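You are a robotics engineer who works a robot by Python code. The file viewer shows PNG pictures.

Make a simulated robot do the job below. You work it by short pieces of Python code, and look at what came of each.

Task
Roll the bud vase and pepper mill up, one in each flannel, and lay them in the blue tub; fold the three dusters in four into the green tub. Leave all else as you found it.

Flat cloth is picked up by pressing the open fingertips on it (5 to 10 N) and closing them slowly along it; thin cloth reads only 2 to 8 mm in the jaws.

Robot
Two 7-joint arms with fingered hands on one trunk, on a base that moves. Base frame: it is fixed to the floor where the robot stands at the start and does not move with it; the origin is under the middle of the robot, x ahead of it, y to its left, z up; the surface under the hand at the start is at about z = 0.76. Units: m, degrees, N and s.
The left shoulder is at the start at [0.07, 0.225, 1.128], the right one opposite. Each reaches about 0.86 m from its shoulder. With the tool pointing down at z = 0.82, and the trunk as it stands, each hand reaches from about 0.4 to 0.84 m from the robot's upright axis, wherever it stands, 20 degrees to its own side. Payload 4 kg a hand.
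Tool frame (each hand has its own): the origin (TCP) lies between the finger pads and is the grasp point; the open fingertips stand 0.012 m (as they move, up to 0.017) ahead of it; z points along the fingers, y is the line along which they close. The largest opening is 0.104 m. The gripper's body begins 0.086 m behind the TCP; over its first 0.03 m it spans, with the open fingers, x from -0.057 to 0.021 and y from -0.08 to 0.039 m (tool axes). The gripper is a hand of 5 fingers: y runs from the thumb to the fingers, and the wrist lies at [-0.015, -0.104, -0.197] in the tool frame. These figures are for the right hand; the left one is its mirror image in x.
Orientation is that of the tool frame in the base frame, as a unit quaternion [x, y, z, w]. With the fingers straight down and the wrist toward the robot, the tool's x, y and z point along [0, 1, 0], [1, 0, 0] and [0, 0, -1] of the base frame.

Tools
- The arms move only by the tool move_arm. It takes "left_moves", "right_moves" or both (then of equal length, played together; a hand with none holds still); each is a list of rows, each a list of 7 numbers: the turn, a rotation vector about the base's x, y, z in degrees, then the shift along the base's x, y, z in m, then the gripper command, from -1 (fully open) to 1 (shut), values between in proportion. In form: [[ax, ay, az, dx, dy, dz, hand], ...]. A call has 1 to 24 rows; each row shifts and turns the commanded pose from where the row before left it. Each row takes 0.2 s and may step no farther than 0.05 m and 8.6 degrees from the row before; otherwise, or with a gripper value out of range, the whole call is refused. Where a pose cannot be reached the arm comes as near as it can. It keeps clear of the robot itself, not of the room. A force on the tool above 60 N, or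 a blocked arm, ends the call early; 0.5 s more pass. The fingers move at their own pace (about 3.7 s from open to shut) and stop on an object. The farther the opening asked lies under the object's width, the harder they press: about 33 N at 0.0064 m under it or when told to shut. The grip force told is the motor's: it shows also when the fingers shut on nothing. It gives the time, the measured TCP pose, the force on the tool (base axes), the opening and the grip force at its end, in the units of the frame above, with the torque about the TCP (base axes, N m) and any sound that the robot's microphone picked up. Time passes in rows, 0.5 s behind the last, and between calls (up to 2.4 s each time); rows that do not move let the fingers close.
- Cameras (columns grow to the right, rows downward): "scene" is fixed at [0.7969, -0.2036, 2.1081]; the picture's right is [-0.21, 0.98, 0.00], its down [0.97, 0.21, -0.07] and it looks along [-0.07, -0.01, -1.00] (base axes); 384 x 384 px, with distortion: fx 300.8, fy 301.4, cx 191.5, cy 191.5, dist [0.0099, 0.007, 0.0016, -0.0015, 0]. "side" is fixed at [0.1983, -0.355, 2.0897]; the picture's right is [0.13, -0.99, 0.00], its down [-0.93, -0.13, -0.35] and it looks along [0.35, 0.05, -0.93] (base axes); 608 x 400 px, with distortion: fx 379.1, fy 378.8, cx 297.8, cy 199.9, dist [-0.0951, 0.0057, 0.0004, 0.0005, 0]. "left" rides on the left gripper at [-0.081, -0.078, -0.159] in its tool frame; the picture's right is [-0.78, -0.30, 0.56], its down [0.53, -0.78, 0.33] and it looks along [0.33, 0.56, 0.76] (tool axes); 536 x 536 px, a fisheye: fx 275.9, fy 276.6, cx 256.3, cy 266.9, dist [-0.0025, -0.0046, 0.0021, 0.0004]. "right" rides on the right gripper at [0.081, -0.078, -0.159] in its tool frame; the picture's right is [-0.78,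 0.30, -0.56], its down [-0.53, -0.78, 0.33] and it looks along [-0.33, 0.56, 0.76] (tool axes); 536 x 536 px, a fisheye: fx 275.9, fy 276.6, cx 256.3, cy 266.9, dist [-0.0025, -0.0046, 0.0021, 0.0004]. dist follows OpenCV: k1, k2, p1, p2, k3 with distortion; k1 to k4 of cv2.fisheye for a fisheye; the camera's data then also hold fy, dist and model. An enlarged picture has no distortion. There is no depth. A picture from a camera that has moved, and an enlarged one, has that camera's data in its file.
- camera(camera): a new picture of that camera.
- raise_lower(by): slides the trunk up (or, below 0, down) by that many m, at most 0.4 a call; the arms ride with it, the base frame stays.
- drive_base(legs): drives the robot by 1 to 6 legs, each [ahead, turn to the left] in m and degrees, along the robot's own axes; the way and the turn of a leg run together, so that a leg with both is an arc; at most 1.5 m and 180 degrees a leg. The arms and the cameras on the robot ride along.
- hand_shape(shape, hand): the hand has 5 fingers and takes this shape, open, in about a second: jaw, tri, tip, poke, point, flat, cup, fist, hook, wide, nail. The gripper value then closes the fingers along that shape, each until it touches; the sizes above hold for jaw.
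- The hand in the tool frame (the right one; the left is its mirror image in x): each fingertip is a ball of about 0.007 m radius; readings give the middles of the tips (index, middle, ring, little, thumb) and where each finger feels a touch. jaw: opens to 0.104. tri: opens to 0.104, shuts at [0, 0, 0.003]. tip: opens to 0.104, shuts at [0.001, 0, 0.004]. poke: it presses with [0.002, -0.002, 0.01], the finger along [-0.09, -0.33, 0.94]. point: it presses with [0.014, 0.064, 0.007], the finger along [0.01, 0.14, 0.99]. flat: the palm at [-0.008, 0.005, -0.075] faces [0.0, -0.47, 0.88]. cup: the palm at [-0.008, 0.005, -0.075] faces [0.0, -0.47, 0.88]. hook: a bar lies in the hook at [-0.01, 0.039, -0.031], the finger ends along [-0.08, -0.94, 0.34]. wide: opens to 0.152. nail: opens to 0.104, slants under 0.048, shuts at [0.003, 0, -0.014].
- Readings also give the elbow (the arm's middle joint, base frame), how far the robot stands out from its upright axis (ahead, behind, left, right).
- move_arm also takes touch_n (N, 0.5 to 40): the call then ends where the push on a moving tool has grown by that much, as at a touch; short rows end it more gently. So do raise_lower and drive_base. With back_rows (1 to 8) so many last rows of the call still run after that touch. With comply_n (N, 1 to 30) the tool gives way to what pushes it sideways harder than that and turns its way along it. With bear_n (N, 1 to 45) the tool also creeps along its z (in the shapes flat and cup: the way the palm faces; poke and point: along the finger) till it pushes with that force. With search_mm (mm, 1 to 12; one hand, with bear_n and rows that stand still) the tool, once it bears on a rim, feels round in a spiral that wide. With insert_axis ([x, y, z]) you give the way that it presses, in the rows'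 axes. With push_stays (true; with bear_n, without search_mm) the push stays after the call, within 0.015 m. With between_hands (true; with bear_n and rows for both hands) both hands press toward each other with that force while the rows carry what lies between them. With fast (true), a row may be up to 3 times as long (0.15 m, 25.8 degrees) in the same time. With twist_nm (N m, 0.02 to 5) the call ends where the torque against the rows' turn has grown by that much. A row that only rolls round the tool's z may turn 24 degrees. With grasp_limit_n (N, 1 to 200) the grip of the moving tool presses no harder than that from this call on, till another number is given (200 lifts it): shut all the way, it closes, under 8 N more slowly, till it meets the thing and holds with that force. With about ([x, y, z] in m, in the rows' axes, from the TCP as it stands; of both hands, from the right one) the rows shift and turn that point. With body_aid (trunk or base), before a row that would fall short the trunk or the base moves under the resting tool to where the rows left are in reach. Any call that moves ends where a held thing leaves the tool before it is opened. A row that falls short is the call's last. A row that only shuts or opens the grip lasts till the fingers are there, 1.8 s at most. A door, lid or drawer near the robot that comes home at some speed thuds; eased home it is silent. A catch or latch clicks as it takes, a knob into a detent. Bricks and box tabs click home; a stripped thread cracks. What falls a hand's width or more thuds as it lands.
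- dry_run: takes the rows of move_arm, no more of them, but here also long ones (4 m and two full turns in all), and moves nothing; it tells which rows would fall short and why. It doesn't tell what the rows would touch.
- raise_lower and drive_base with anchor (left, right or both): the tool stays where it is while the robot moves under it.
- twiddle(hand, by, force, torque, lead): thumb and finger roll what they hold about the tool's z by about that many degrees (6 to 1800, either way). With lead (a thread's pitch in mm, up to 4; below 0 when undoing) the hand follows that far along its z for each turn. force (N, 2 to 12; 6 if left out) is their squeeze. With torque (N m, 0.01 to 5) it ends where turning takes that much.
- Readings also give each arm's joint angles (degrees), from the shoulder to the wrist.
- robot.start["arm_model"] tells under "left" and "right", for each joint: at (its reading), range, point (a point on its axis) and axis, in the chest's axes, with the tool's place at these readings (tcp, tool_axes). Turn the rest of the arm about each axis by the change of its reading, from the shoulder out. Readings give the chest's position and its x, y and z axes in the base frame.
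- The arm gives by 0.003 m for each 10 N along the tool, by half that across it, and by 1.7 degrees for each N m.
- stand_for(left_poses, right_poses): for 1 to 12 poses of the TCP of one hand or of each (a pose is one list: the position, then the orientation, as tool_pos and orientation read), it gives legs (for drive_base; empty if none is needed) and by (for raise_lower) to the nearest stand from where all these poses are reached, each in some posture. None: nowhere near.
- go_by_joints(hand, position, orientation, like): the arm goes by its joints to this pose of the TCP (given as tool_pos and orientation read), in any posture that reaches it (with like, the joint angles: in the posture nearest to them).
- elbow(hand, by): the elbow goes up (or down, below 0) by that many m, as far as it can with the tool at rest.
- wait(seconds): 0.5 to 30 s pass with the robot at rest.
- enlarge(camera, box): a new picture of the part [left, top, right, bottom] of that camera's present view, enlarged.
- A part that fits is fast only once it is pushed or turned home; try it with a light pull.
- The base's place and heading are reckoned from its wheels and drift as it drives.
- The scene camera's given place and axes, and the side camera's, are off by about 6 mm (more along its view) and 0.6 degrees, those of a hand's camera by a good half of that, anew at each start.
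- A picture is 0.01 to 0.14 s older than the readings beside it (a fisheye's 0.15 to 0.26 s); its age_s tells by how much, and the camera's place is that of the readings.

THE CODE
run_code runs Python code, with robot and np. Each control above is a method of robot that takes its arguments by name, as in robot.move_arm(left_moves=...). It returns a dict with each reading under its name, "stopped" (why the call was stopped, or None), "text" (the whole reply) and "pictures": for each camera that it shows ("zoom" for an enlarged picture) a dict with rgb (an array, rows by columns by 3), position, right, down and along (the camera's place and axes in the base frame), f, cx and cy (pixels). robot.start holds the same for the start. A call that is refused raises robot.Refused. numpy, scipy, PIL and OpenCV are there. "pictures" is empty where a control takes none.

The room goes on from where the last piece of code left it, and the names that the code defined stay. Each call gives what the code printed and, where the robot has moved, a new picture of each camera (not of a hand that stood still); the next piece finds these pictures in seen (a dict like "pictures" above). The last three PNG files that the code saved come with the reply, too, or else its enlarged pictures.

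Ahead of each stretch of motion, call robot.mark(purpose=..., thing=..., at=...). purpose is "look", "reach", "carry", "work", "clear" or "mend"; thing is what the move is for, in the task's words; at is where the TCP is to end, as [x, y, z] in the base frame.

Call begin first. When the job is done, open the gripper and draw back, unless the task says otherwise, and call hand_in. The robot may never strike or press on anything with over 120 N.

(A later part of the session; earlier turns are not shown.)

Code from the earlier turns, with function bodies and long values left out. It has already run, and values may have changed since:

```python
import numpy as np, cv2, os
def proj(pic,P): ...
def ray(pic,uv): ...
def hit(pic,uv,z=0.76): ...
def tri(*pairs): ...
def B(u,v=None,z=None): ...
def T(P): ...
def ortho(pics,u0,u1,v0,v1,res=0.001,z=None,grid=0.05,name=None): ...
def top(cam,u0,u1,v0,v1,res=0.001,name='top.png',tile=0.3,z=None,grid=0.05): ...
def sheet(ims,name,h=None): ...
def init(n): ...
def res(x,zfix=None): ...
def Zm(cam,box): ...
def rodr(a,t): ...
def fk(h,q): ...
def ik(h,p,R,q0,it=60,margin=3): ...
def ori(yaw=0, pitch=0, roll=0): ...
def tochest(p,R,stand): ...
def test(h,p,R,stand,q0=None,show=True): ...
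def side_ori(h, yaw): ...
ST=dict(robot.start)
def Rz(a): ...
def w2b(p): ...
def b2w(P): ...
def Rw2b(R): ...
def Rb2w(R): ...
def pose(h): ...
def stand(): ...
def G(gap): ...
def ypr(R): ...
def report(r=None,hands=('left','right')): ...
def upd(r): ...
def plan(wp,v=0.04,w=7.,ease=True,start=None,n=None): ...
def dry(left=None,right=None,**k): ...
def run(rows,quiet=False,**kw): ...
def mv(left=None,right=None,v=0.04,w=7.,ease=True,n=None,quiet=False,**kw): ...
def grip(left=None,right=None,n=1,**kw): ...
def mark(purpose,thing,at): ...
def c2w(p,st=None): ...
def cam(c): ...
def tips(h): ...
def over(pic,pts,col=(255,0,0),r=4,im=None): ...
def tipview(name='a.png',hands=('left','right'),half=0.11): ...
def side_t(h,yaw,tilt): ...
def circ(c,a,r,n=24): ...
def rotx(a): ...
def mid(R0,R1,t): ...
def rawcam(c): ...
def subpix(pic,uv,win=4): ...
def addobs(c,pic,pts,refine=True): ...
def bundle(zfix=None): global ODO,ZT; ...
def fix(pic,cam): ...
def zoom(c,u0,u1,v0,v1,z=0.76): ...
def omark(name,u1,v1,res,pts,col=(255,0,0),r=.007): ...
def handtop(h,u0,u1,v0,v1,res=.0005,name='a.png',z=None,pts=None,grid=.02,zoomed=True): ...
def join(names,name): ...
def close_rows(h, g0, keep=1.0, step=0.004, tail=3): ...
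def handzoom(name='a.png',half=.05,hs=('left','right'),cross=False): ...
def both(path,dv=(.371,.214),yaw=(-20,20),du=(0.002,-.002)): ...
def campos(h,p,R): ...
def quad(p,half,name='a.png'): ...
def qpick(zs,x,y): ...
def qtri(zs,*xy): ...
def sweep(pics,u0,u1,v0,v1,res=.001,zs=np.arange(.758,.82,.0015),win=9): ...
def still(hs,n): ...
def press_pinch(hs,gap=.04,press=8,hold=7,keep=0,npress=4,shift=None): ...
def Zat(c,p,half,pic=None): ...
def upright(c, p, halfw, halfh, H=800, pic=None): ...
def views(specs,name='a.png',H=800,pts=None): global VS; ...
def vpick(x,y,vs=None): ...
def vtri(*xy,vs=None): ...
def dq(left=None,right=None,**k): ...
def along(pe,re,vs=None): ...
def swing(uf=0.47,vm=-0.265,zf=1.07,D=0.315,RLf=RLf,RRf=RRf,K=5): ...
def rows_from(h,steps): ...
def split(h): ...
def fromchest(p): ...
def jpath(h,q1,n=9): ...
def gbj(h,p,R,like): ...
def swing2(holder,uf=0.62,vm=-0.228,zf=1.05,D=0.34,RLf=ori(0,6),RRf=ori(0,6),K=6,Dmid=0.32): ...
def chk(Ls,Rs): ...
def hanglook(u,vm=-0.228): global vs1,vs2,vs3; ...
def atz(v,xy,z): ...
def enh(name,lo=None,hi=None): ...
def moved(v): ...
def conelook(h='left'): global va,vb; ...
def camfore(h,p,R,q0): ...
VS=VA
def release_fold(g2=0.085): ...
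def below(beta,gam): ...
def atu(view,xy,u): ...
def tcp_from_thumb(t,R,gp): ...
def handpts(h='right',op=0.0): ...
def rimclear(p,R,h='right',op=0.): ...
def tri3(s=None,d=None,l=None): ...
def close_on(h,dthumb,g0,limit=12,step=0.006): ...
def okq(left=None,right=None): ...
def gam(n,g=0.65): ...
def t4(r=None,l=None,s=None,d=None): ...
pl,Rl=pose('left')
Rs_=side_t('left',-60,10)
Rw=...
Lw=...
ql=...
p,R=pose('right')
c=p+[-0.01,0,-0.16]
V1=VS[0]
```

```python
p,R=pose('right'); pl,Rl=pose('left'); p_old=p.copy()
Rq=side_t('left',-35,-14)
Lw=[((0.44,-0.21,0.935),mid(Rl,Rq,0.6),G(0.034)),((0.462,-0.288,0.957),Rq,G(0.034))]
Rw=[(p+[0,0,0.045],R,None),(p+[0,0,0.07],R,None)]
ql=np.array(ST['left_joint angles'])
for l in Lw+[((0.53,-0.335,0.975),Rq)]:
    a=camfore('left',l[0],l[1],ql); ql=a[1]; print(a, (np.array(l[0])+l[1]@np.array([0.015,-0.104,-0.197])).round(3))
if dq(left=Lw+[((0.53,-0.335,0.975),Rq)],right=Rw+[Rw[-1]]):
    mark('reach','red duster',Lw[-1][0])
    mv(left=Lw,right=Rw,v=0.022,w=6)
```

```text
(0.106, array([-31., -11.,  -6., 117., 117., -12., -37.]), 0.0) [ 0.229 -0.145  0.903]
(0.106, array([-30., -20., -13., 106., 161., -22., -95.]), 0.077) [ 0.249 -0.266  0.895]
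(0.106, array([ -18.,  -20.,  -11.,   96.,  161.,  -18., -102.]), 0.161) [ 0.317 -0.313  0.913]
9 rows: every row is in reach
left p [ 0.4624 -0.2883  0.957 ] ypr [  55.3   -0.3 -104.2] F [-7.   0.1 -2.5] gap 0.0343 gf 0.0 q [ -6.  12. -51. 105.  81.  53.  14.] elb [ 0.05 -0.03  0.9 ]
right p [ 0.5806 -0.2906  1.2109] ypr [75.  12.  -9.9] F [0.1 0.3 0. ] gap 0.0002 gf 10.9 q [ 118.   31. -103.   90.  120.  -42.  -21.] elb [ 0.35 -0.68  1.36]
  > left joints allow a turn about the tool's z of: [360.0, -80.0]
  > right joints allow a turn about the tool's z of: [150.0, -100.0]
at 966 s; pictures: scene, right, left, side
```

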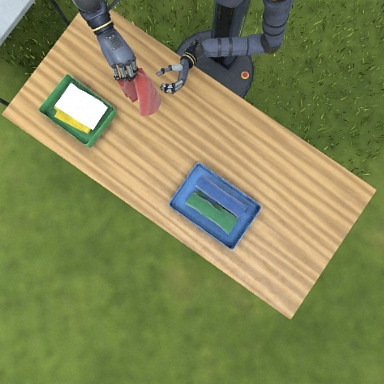

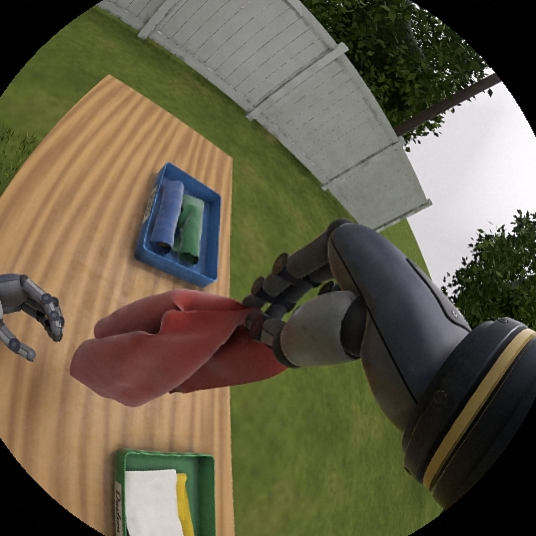

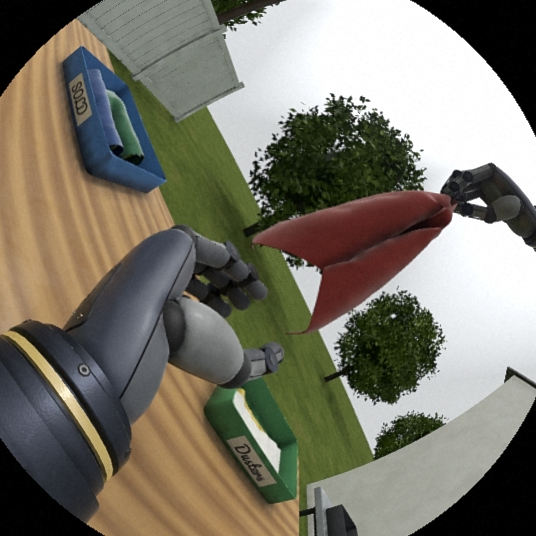

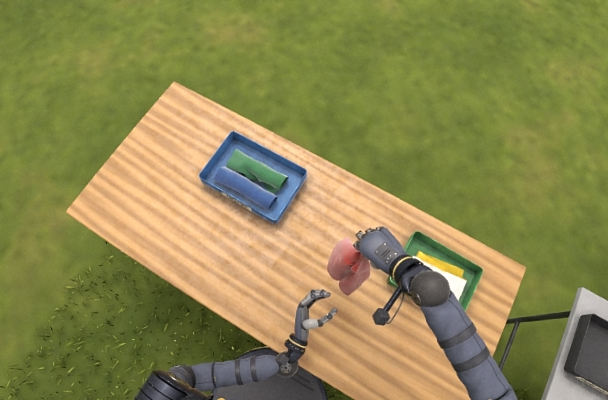

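```python
p,R=pose('right'); dz=p-p_old; print(dz)
V1s=dict(V1); V1s['position']=V1['position']+B(dz)-B(np.zeros(3))
views([('left',np.array((0.53,-0.32,0.91))+dz,0.06,0.06)],'a.png',H=900); V2=VS[0]; gam('a.png',0.6)
print(campos('left',*pose('left')))
```

```text
[ 0.001  -0.0002  0.07  ]
[900]
[ 0.2751 -0.2531  0.997 ]
at 967 s; pictures: a.png
```

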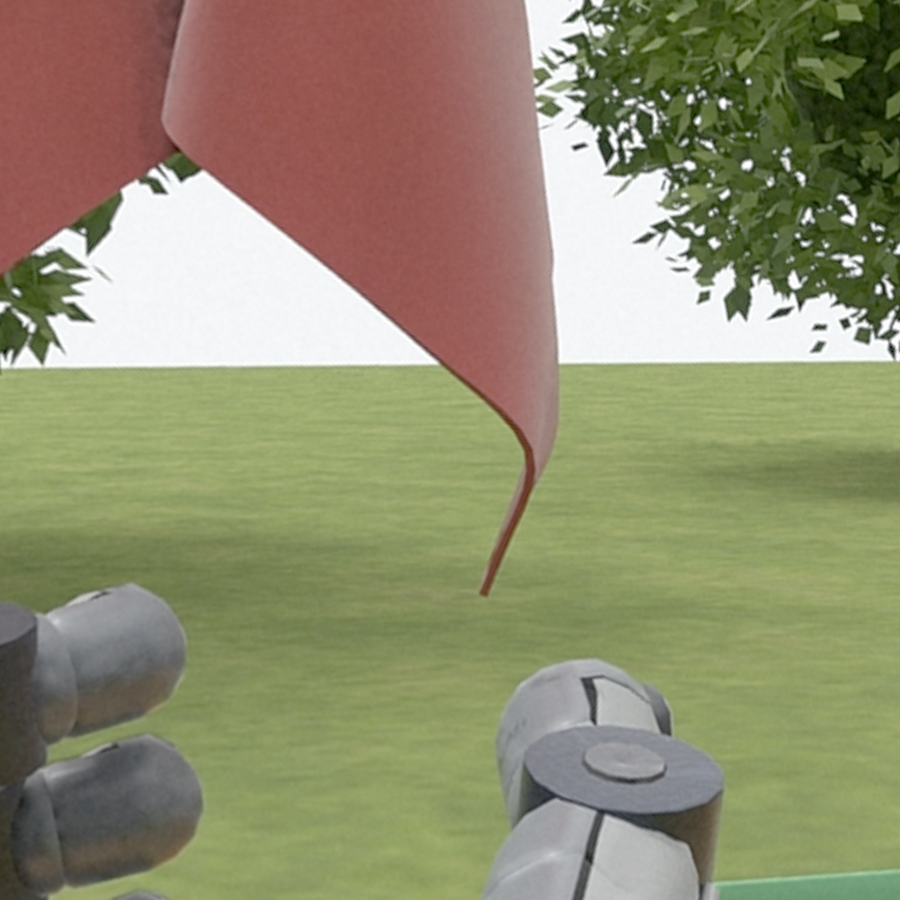

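```python
VV=[V1s,V2]; w=V1['rgb'].shape[1]
Sc=vtri((860,555),(484+w,597),vs=VV)
e2=[(484+w,597),(510+w,525),(532+w,475),(528+w,448),(505+w,415),(400+w,328),(200+w,170)]
print('long'); EL=along([(910,510),(960,462),(965,430),(900,372),(835,325),(765,272),(665,190)],e2,vs=VV)
print('short'); ES=along([(845,490),(835,430),(822,365)],[(484+w,597),(500+w,530),(525+w,470),(545+w,420),(552+w,330)],vs=VV)
```

```text
[ 0.5212 -0.3224  0.9618] [0.0003 0.0003]
long
(910, 510) [ 0.5126 -0.323   0.971 ] [0.0001 0.0001]
(960, 462) [ 0.5041 -0.3232  0.9804] [0.0001 0.0001]
(965, 430) [ 0.498  -0.3159  0.9881] [0.0001 0.0001]
(900, 372) [ 0.5002 -0.304   0.9982] [0. 0.]
(835, 325) [ 0.5055 -0.2965  1.005 ] [0.0001 0.0001]
(765, 272) [ 0.509  -0.2863  1.0134] [0. 0.]
(665, 190) [ 0.5299 -0.288   1.0186] [0.0024 0.0024]
short
(845, 490) [ 0.5278 -0.3264  0.9696] [0.0002 0.0002]
(835, 430) [ 0.5345 -0.3318  0.9767] [0.0001 0.0001]
(822, 365) [ 0.542  -0.3371  0.9843] [0. 0.]
at 967 s; pictures: none, as the robot has not moved
```

```python
g0=0.03
tt=np.array([0.510,-0.3445,0.9815]); pg=tcp_from_thumb(tt,Rq,g0)
W=[((0.493,-0.314,0.966),Rq,G(g0)),(pg,Rq,G(g0))]
if dq(left=W):
    mark('reach','red duster',pg)
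    mv(left=W,v=0.014)
    T_=tips('left'); print(T_)
    c=np.array([0.52,-0.325,0.983])
    views([('left',c,0.045,0.045),('right',c,0.05,0.045)],'a.png',700,pts=[T_[0],T_[4],Sc]); VA=list(VS); gam('a.png',0.7)
```

```text
2 rows: every row is in reach
left p [ 0.5204 -0.3248  0.9811] ypr [  55.1    0.4 -103.9] F [-6.4  2.3 -2.6] gap 0.0312 gf 0.1 q [  2.   3. -48.  99.  85.  49.   8.] elb [ 0.09 -0.08  0.9 ]
  > left joints allow a turn about the tool's z of: [360.0, -70.0]
[[ 0.5338 -0.3081  0.9883]
 [ 0.5388 -0.3098  0.9711]
 [ 0.539  -0.3098  0.9549]
 [ 0.5333 -0.3024  0.9374]
 [ 0.5104 -0.3452  0.9818]]
[700, 777]
at 969 s; pictures: scene, left, side, a.png
```

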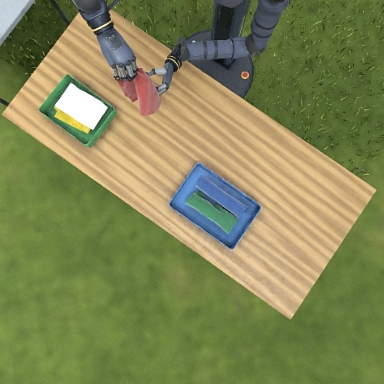

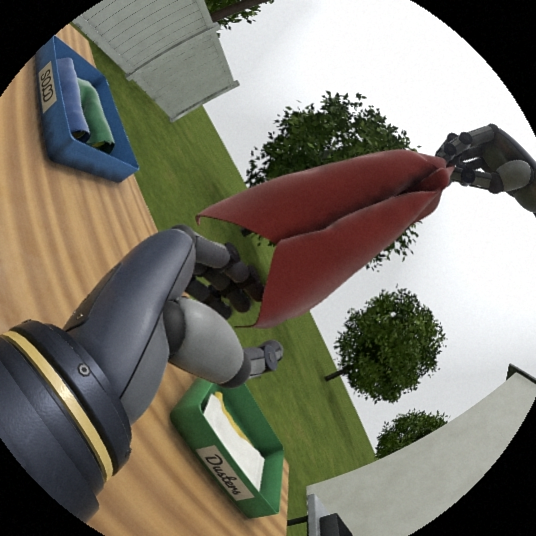

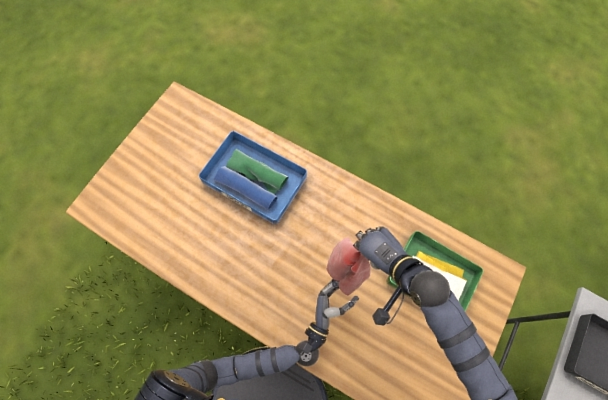

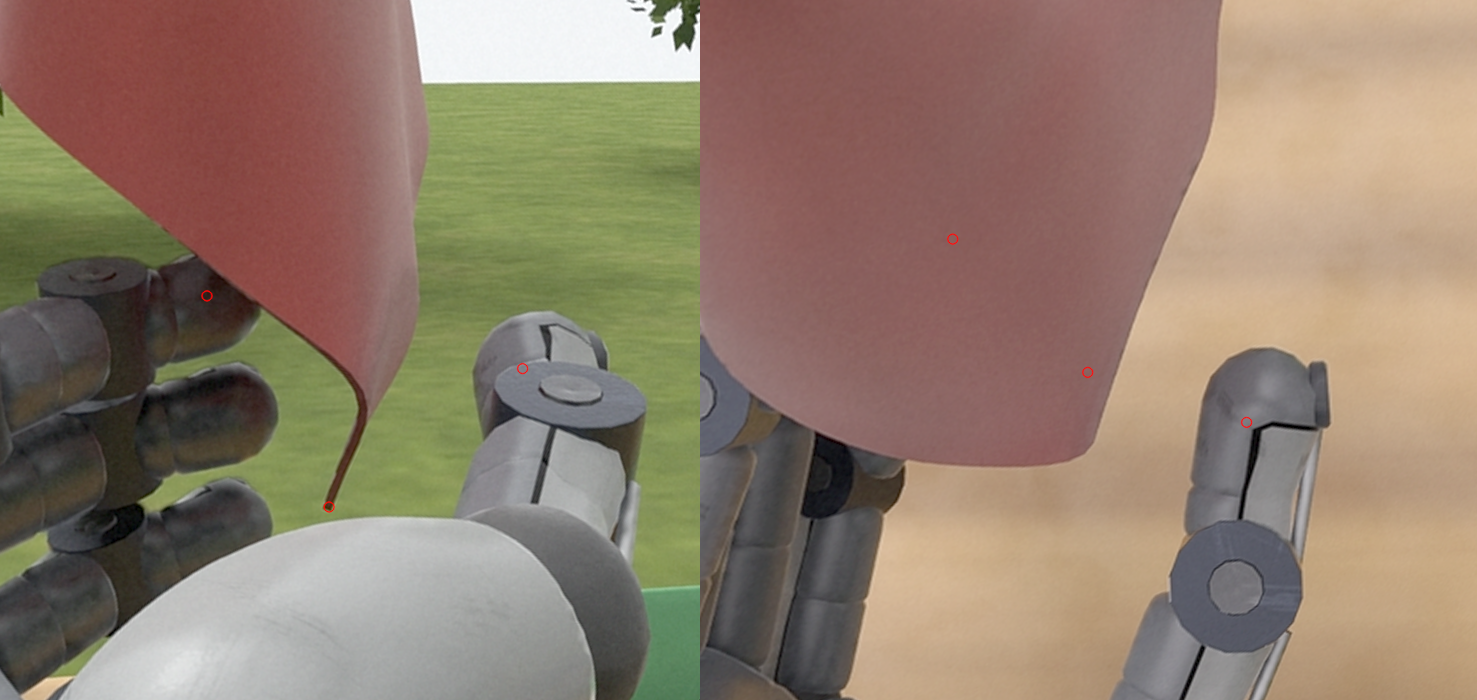

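```python
mark('reach','red duster',pose('left')[0])
close_on('left',0.010*Rq[:,1],0.03)
T_=tips('left'); c=np.array([0.52,-0.325,0.983])
views([('left',c,0.045,0.045),('right',c,0.05,0.045)],'a.png',600,pts=[T_[0],T_[4]]); gam('a.png',0.7)
P=[np.array(x) for x in ((0.505,-0.26,1.03),(0.495,-0.205,1.10),(0.49,-0.185,1.18),(0.485,-0.19,1.245),(0.48,-0.20,1.27))]
Rs=[(np.array(a),b) for a,b in [((0.595,-0.34,1.22),ori(75,12,-8)),((0.595,-0.385,1.19),ori(72,14,0)),((0.585,-0.39,1.16),ori(68,18,8)),((0.57,-0.385,1.13),ori(62,22,18)),((0.545,-0.36,1.11),ori(55,25,28))]]
cands={
'a':((30,8,-85),(0,22,-62),(-28,38,-30),(-55,38,10),(-80,28,42)),
'b':((30,10,-80),(5,25,-55),(-25,40,-25),(-55,38,12),(-80,28,42)),
'c':((25,8,-88),(-10,22,-66),(-35,42,-30),(-60,42,10),(-80,28,42)),
}
for k,c_ in cands.items():
    L=[(a,ori(*b)) for a,b in zip(P,c_)]
    o,t=okq(left=L,right=Rs); print(k,o,'' if o else t[:170])
    if o: chk(L,Rs)
print([round(float(np.linalg.norm(l-r[0])),3) for l,r in zip(P,Rs)], np.linalg.norm(pose('left')[0]-pose('right')[0]))
```

```text
left p [ 0.5176 -0.3273  0.9803] ypr [  55.2    0.4 -103.9] F [-5.3  2.  -1.9] gap 0.0070 gf 12.3 q [  2.   3. -48.  98.  84.  49.   8.] elb [ 0.09 -0.08  0.9 ]
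  > left joints allow a turn about the tool's z of: [360.0, -70.0]
[600, 666]
a True 
[ 0.5  -0.26  1.03] [ 0.6  -0.34  1.22] twist -40 cam 0.36 edge in tools [-0.9  0.3  0.4] [0.6 0.1 0.8] err 0.000 0.000 [ 96.  35. -70.  87. 104. -65. -22.]
[ 0.5 -0.2  1.1] [ 0.6  -0.38  1.19] twist -23 cam 0.40 edge in tools [-0.6  0.6  0.6] [0.7 0.5 0.5] err 0.000 0.000 [ 85.  39. -58.  86. 104. -71. -24.]
[ 0.49 -0.18  1.18] [ 0.58 -0.39  1.16] twist 35 cam 0.41 edge in tools [-0.2  0.6  0.8] [0.7 0.7 0.2] err 0.000 0.000 [ 74.  40. -50.  88. 104. -70. -22.]
[ 0.48 -0.19  1.25] [ 0.57 -0.38  1.13] twist 76 cam 0.40 edge in tools [-0.3  0.4  0.9] [ 0.7  0.7 -0. ] err 0.000 0.000 [ 62.  40. -42.  91. 104. -69. -18.]
[ 0.48 -0.2   1.27] [ 0.55 -0.36  1.11] twist 103 cam 0.39 edge in tools [-0.5  0.3  0.8] [ 0.8  0.6 -0.1] err 0.000 0.000 [ 52.  38. -35.  97. 101. -64. -11.]
b False 24 rows: left hand would fall short: row 17, 18, 19 (row 17: joint 3, 5 at its end (1 is at the shoulder); short by 0.006 m and 2.0 degrees; another posture of the arm re
c True 
[ 0.5  -0.26  1.03] [ 0.6  -0.34  1.22] twist -45 cam 0.37 edge in tools [-0.8  0.3  0.5] [0.6 0.1 0.8] err 0.000 0.000 [ 96.  35. -70.  87. 104. -65. -22.]
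[ 0.5 -0.2  1.1] [ 0.6  -0.38  1.19] twist -26 cam 0.43 edge in tools [-0.4  0.7  0.6] [0.7 0.5 0.5] err 0.000 0.000 [ 85.  39. -58.  86. 104. -71. -24.]
[ 0.49 -0.18  1.18] [ 0.58 -0.39  1.16] twist 43 cam 0.43 edge in tools [-0.1  0.6  0.8] [0.7 0.7 0.2] err 0.000 0.000 [ 74.  40. -50.  88. 104. -70. -22.]
[ 0.48 -0.19  1.25] [ 0.57 -0.38  1.13] twist 81 cam 0.42 edge in tools [-0.3  0.3  0.9] [ 0.7  0.7 -0. ] err 0.000 0.000 [ 62.  40. -42.  91. 104. -69. -18.]
[ 0.48 -0.2   1.27] [ 0.55 -0.36  1.11] twist 103 cam 0.39 edge in tools [-0.5  0.3  0.8] [ 0.8  0.6 -0.1] err 0.000 0.000 [ 52.  38. -35.  97. 101. -64. -11.]
[0.225, 0.225, 0.227, 0.242, 0.235] 0.2415296669148534
at 974 s; pictures: scene, left, side, a.png
```

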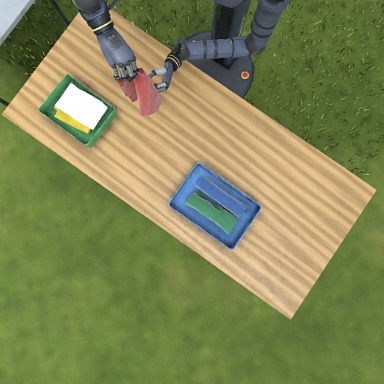

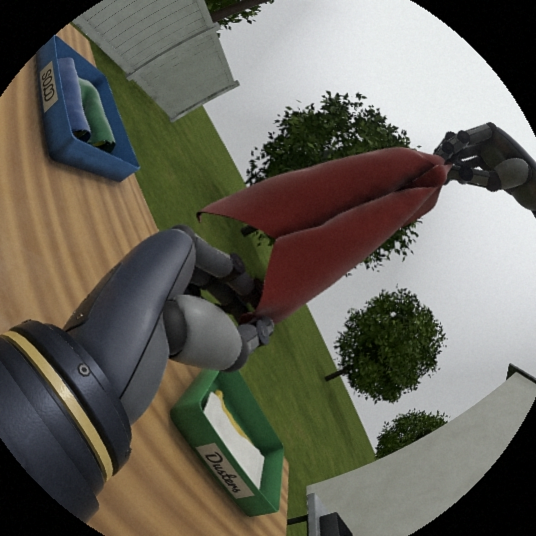

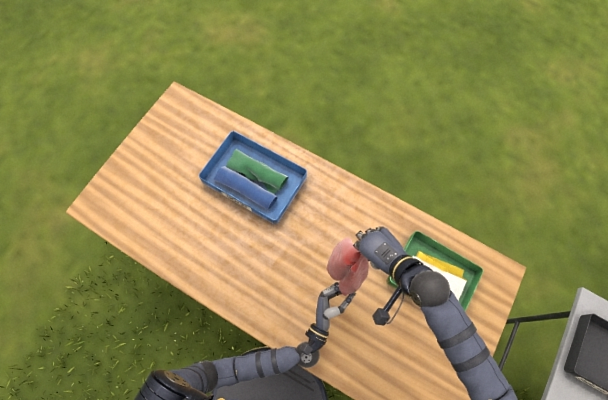

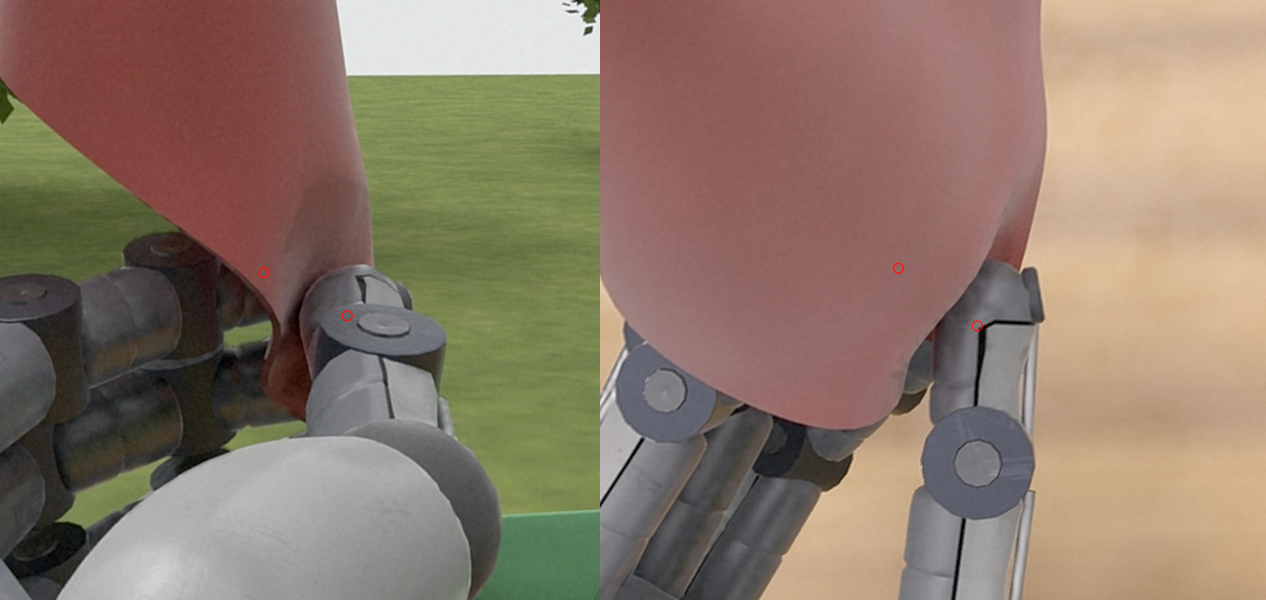

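```python
print(ST['left_fingertips'],ST.get('left_touch'))
F_=np.array(ST['left_fingertips']); print(np.linalg.norm(F_[:4]-F_[4],axis=1))
c=np.array([0.518,-0.328,0.978])
views([('left',c,0.025,0.025),('side',c,0.04,0.04)],'a.png',750); gam('a.png',0.5)
```

```text
[[-0.0057, 0.0096, 0.0028], [0.0106, 0.008, 0.0028], [0.0263, 0.006, 0.0004], [0.0437, 0.008, -0.0117], [-0.0005, -0.0042, 0.0014]] [[-0.0089, 0.0145, 0.0122], None, None, None, None]
[0.0148 0.0166 0.0287 0.0477]
[750, 750]
at 974 s; pictures: a.png
```

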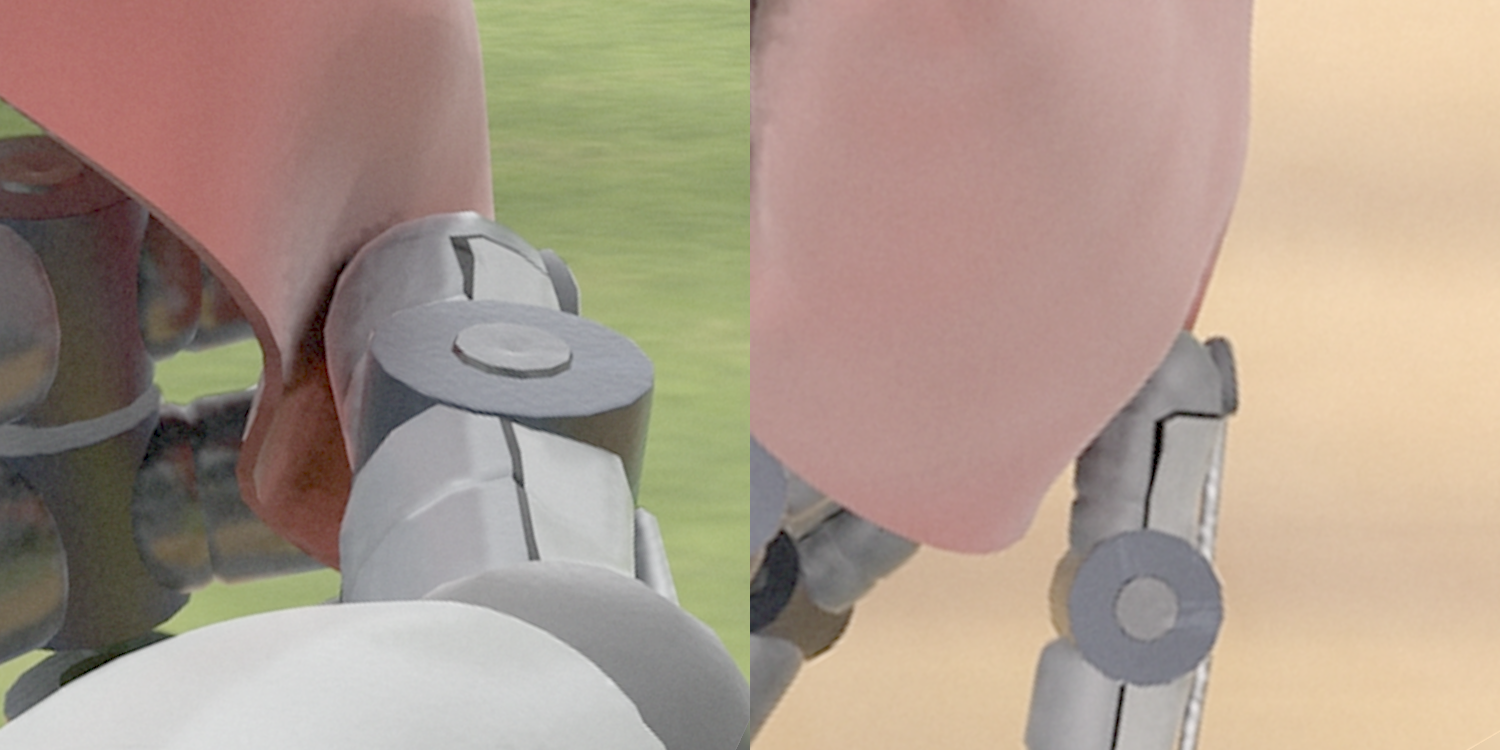

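```python
Ls=[(a,ori(*b)) for a,b in zip(P,cands['a'])]
Rs=[(np.array(a),b) for a,b in [((0.595,-0.34,1.22),ori(75,12,-8)),((0.595,-0.385,1.19),ori(72,14,0)),((0.585,-0.39,1.16),ori(68,18,8)),((0.565,-0.375,1.135),ori(62,22,18)),((0.535,-0.33,1.095),ori(55,25,28))]]
print([round(float(np.linalg.norm(l[0]-r[0])),3) for l,r in zip(Ls,Rs)])
if dq(Ls,Rs):
    mark('mend','red duster',Ls[-1][0])
    mv(left=Ls,right=Rs,v=0.03,w=7.5)
    c=np.array([0.51,-0.27,1.07])
    views([('right',c,0.18,0.2),('left',c,0.18,0.2)],'a.png',700)
    views([('scene',c,0.2,0.2),('side',c,0.2,0.2)],'b.png',650)
```

```text
[0.225, 0.225, 0.227, 0.23, 0.225]
25 rows: every row is in reach
left p [ 0.48   -0.2014  1.2706] ypr [-79.9  28.   41.9] F [-3.3  1.1 -2.3] gap 0.0031 gf 12.1 q [ 138.   64. -114.  132.   73.  -22.   10.] elb [0.18 0.21 1.34]
right p [ 0.5345 -0.3291  1.0945] ypr [54.8 25.  28.1] F [-0.8 -0.8  1. ] gap 0.0000 gf 10.9 q [ 90.  49. -94. 100. 140. -31. -30.] elb [ 0.32 -0.76  1.22]
  > left joints allow a turn about the tool's z of: [0.0, 0.0]
  > right joints allow a turn about the tool's z of: [40.0, -150.0]
[630, 629]
[650, 650]
at 981 s; pictures: scene, right, left, side, a.png, b.png
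```

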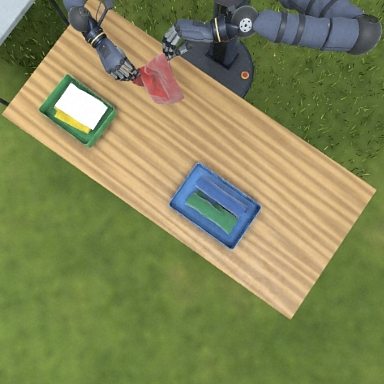

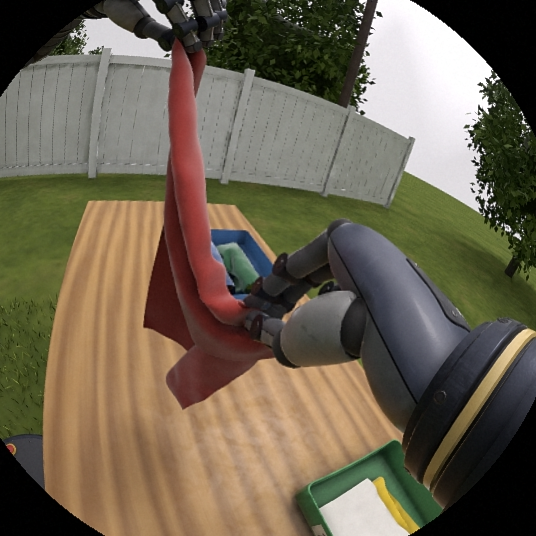

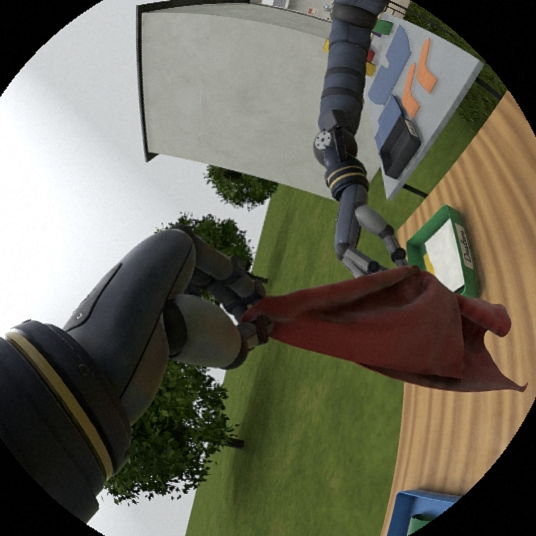

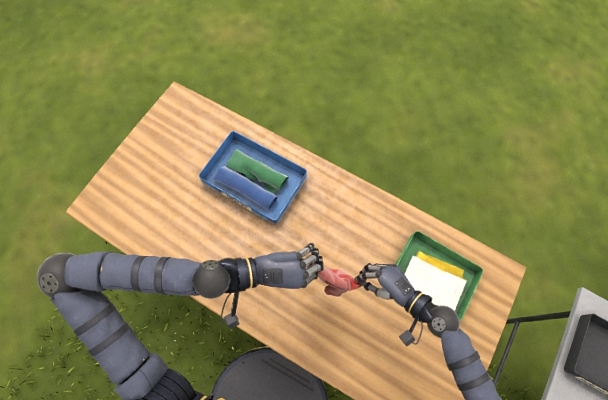

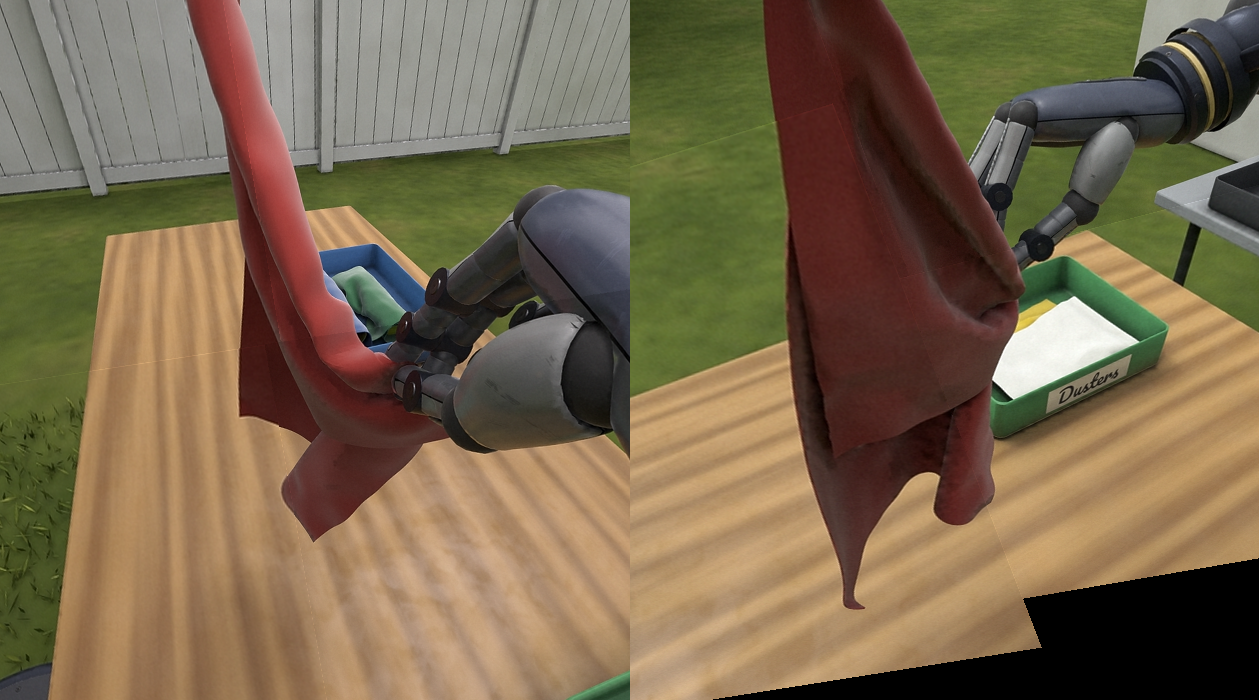

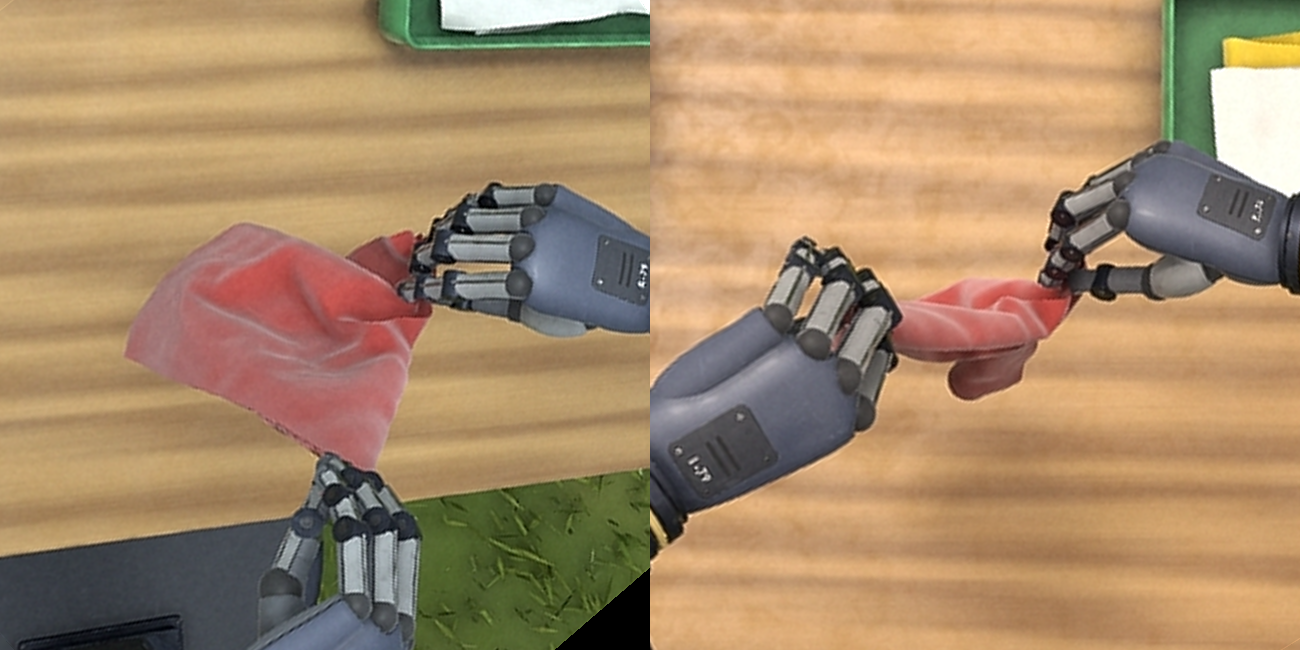

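```python
p,R=pose('right'); g=G(0.032)
Rp=side_t('right',100,13)
W=[(p-0.004*R[:,2],R,g),(p-0.05*R[:,2]+[0.005,-0.02,0],R,g),((0.54,-0.43,1.05),mid(R,Rp,0.5),g),((0.52,-0.42,0.945),Rp,g)]
q=np.array(ST['right_joint angles'])
for pp,RR,_ in W:
    c=camfore('right',pp,RR,q); q=c[1]; print(np.round(pp,3),c)
if dq(right=W):
    mark('clear','red duster',W[-1][0])
    r3=plan({'right':W},v=0.025,w=7)['right']
    run({'right':np.vstack([[[0,0,0,0,0,0,g]]*3,r3])})
```

```text
[ 0.535 -0.331  1.098] (0.106, array([ 63.,  44., -57., 100., 111., -48., -12.]), 0.0)
[ 0.548 -0.378  1.134] (0.106, array([ 57.,  42., -39.,  96., 107., -63., -11.]), 0.0)
[ 0.54 -0.43  1.05] (0.106, array([ 29.,  40., -18.,  97., 106., -61.,  -0.]), 0.0)
[ 0.52  -0.42   0.945] (0.106, array([  7.,  28.,  -8.,  97.,  99., -54.,  12.]), 0.0)
13 rows: every row is in reach
right p [ 0.5196 -0.42    0.9452] ypr [10.  -0.1 77.2] F [-4.  -0.4  0.9] gap 0.0319 gf 0.0 q [ 26.  54. -49.  96. 146. -27. -14.] elb [ 0.19 -0.79  1.05]
  > right joints allow a turn about the tool's z of: [180.0, -110.0]
at 986 s; pictures: scene, right, side
```

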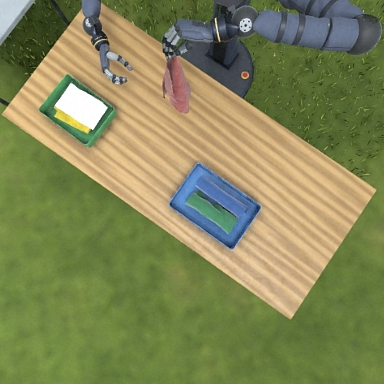

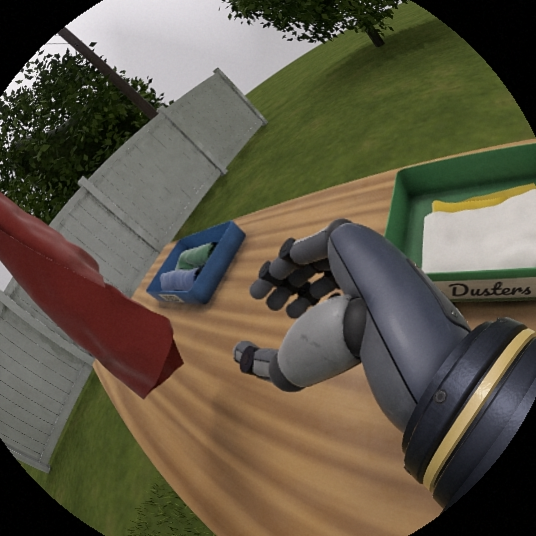

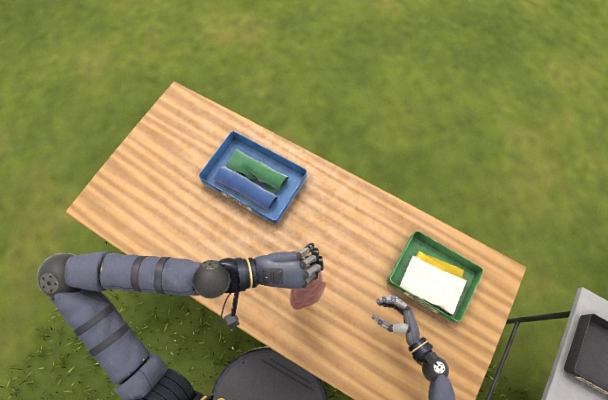

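```python
c=np.array([0.48,-0.21,1.0])
views([('right',c,0.15,0.22),('left',c,0.14,0.16)],'a.png',750)
VA=list(VS); gam('a.png',0.75)
views([('scene',c,0.15,0.15),('side',c,0.15,0.15)],'b.png',650)
VB=list(VS)
```

```text
[511, 656]
[650, 650]
at 990 s; pictures: a.png, b.png
```

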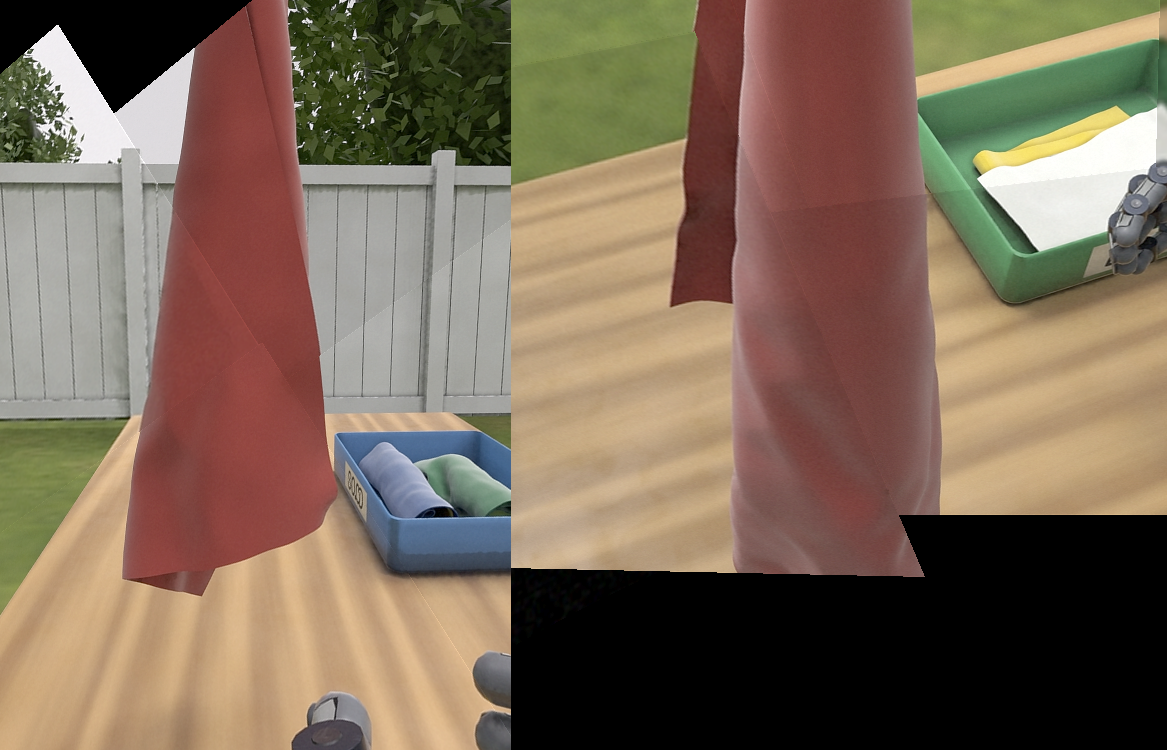

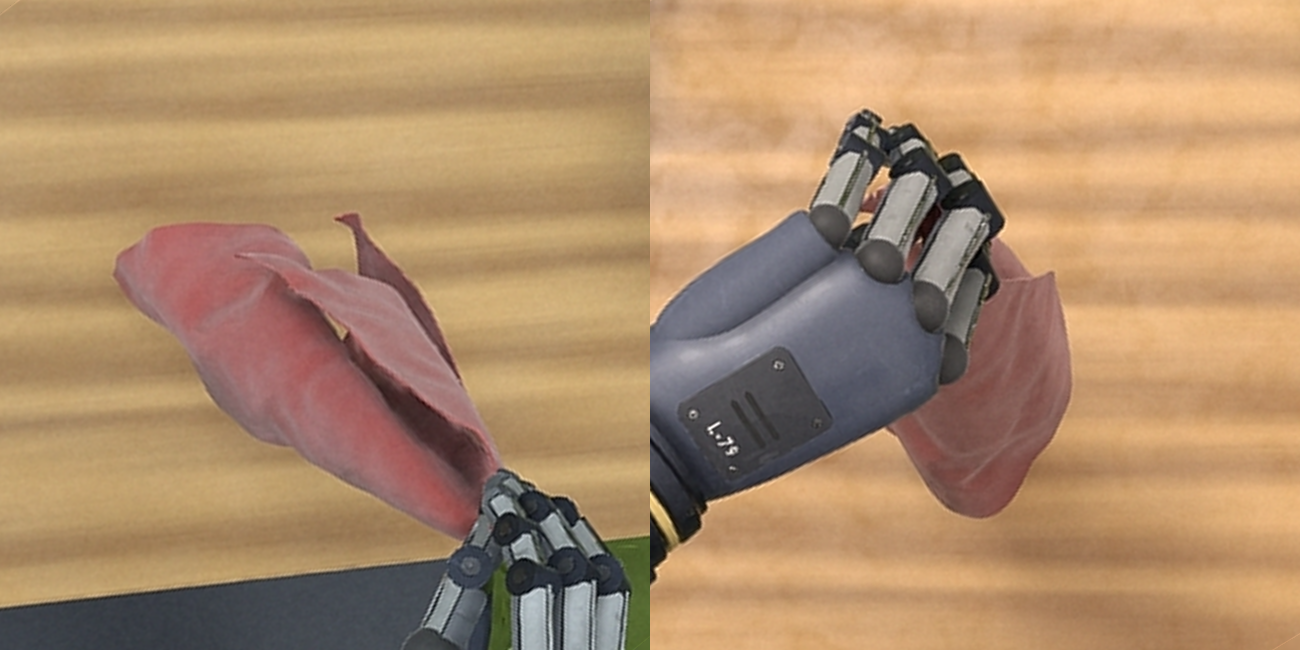

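```python
pl,Rl=pose('left')
c=np.array([0.51,-0.26,0.93])
views([('right',c,0.06,0.06),('side',c,0.06,0.06),('scene',c,0.06,0.06)],'a.png',560); VA=list(VS); gam('a.png',0.75)
for o,pp in (((-130,15,58),(0.47,-0.24,1.27)),((-140,10,62),(0.47,-0.25,1.27)),((-150,3,68),(0.465,-0.26,1.27)),((-140,20,55),(0.48,-0.25,1.27))):
    ok,t=okq(left=[(pp,ori(*o),None)]); print(o,ok,'' if ok else t[:150],camfore('left',pp,ori(*o),np.array(ST['left_joint angles'])))
```

```text
[560, 560, 560]
(-130, 15, 58) True  (0.086, array([ 69.,  46., -37., 113., 121., -60., -82.]), 0.0)
(-140, 10, 62) True  (0.073, array([ 67.,  39., -32., 108., 122., -70., -92.]), 0.0)
(-150, 3, 68) True  (0.07, array([  64.,   33.,  -28.,  105.,  123.,  -77., -104.]), 0.0)
(-140, 20, 55) True  (0.066, array([ 66.,  33., -29., 101., 124., -76., -85.]), 0.0)
at 990 s; pictures: scene, side, a.png
```

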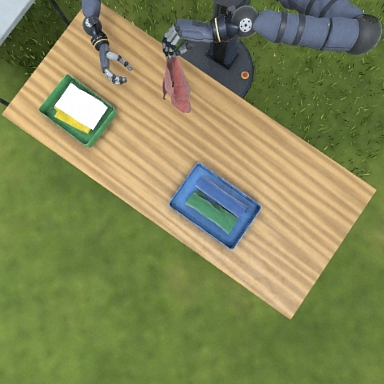

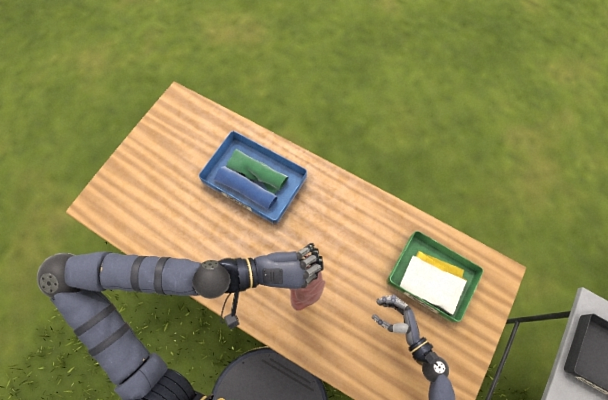

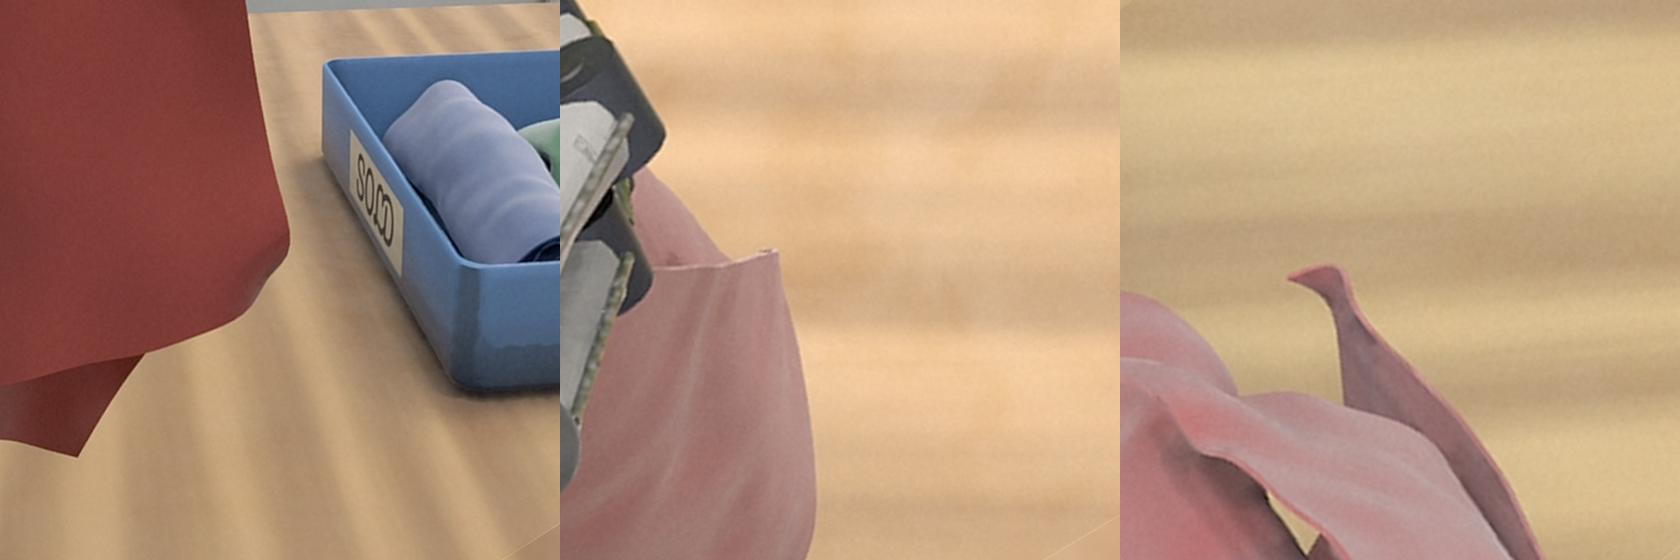

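```python
Rp=side_t('right',114,13)
Lw=[((0.49,-0.225,1.27),ori(-138,14,58),None)]; Rw=[((0.505,-0.372,0.942),Rp,G(0.034))]
print(camfore('left',Lw[0][0],Lw[0][1],np.array(ST['left_joint angles'])))
if dq(left=Lw,right=Rw):
    mark('reach','red duster',Rw[-1][0])
    mv(left=Lw,right=Rw,v=0.02,w=5)
```

```text
(0.067, array([ 67.,  39., -30., 102., 124., -75., -91.]), 0.0)
10 rows: every row is in reach
left p [ 0.4898 -0.2245  1.2706] ypr [-138.    14.2   58.2] F [-4.7  2.4 -2.7] gap 0.0031 gf 12.4 q [  87.   53.  -63.  102.  147.  -60. -107.] elb [0.27 0.18 1.23]
right p [ 0.506  -0.3719  0.9419] ypr [24.   0.4 77. ] F [-3.9 -0.6  0. ] gap 0.0341 gf 0.1 q [ 32.  46. -51.  89. 138. -41. -10.] elb [ 0.23 -0.75  1.03]
  > left joints allow a turn about the tool's z of: [120.0, -110.0]
  > right joints allow a turn about the tool's z of: [160.0, -90.0]
at 993 s; pictures: scene, right, left, side
```

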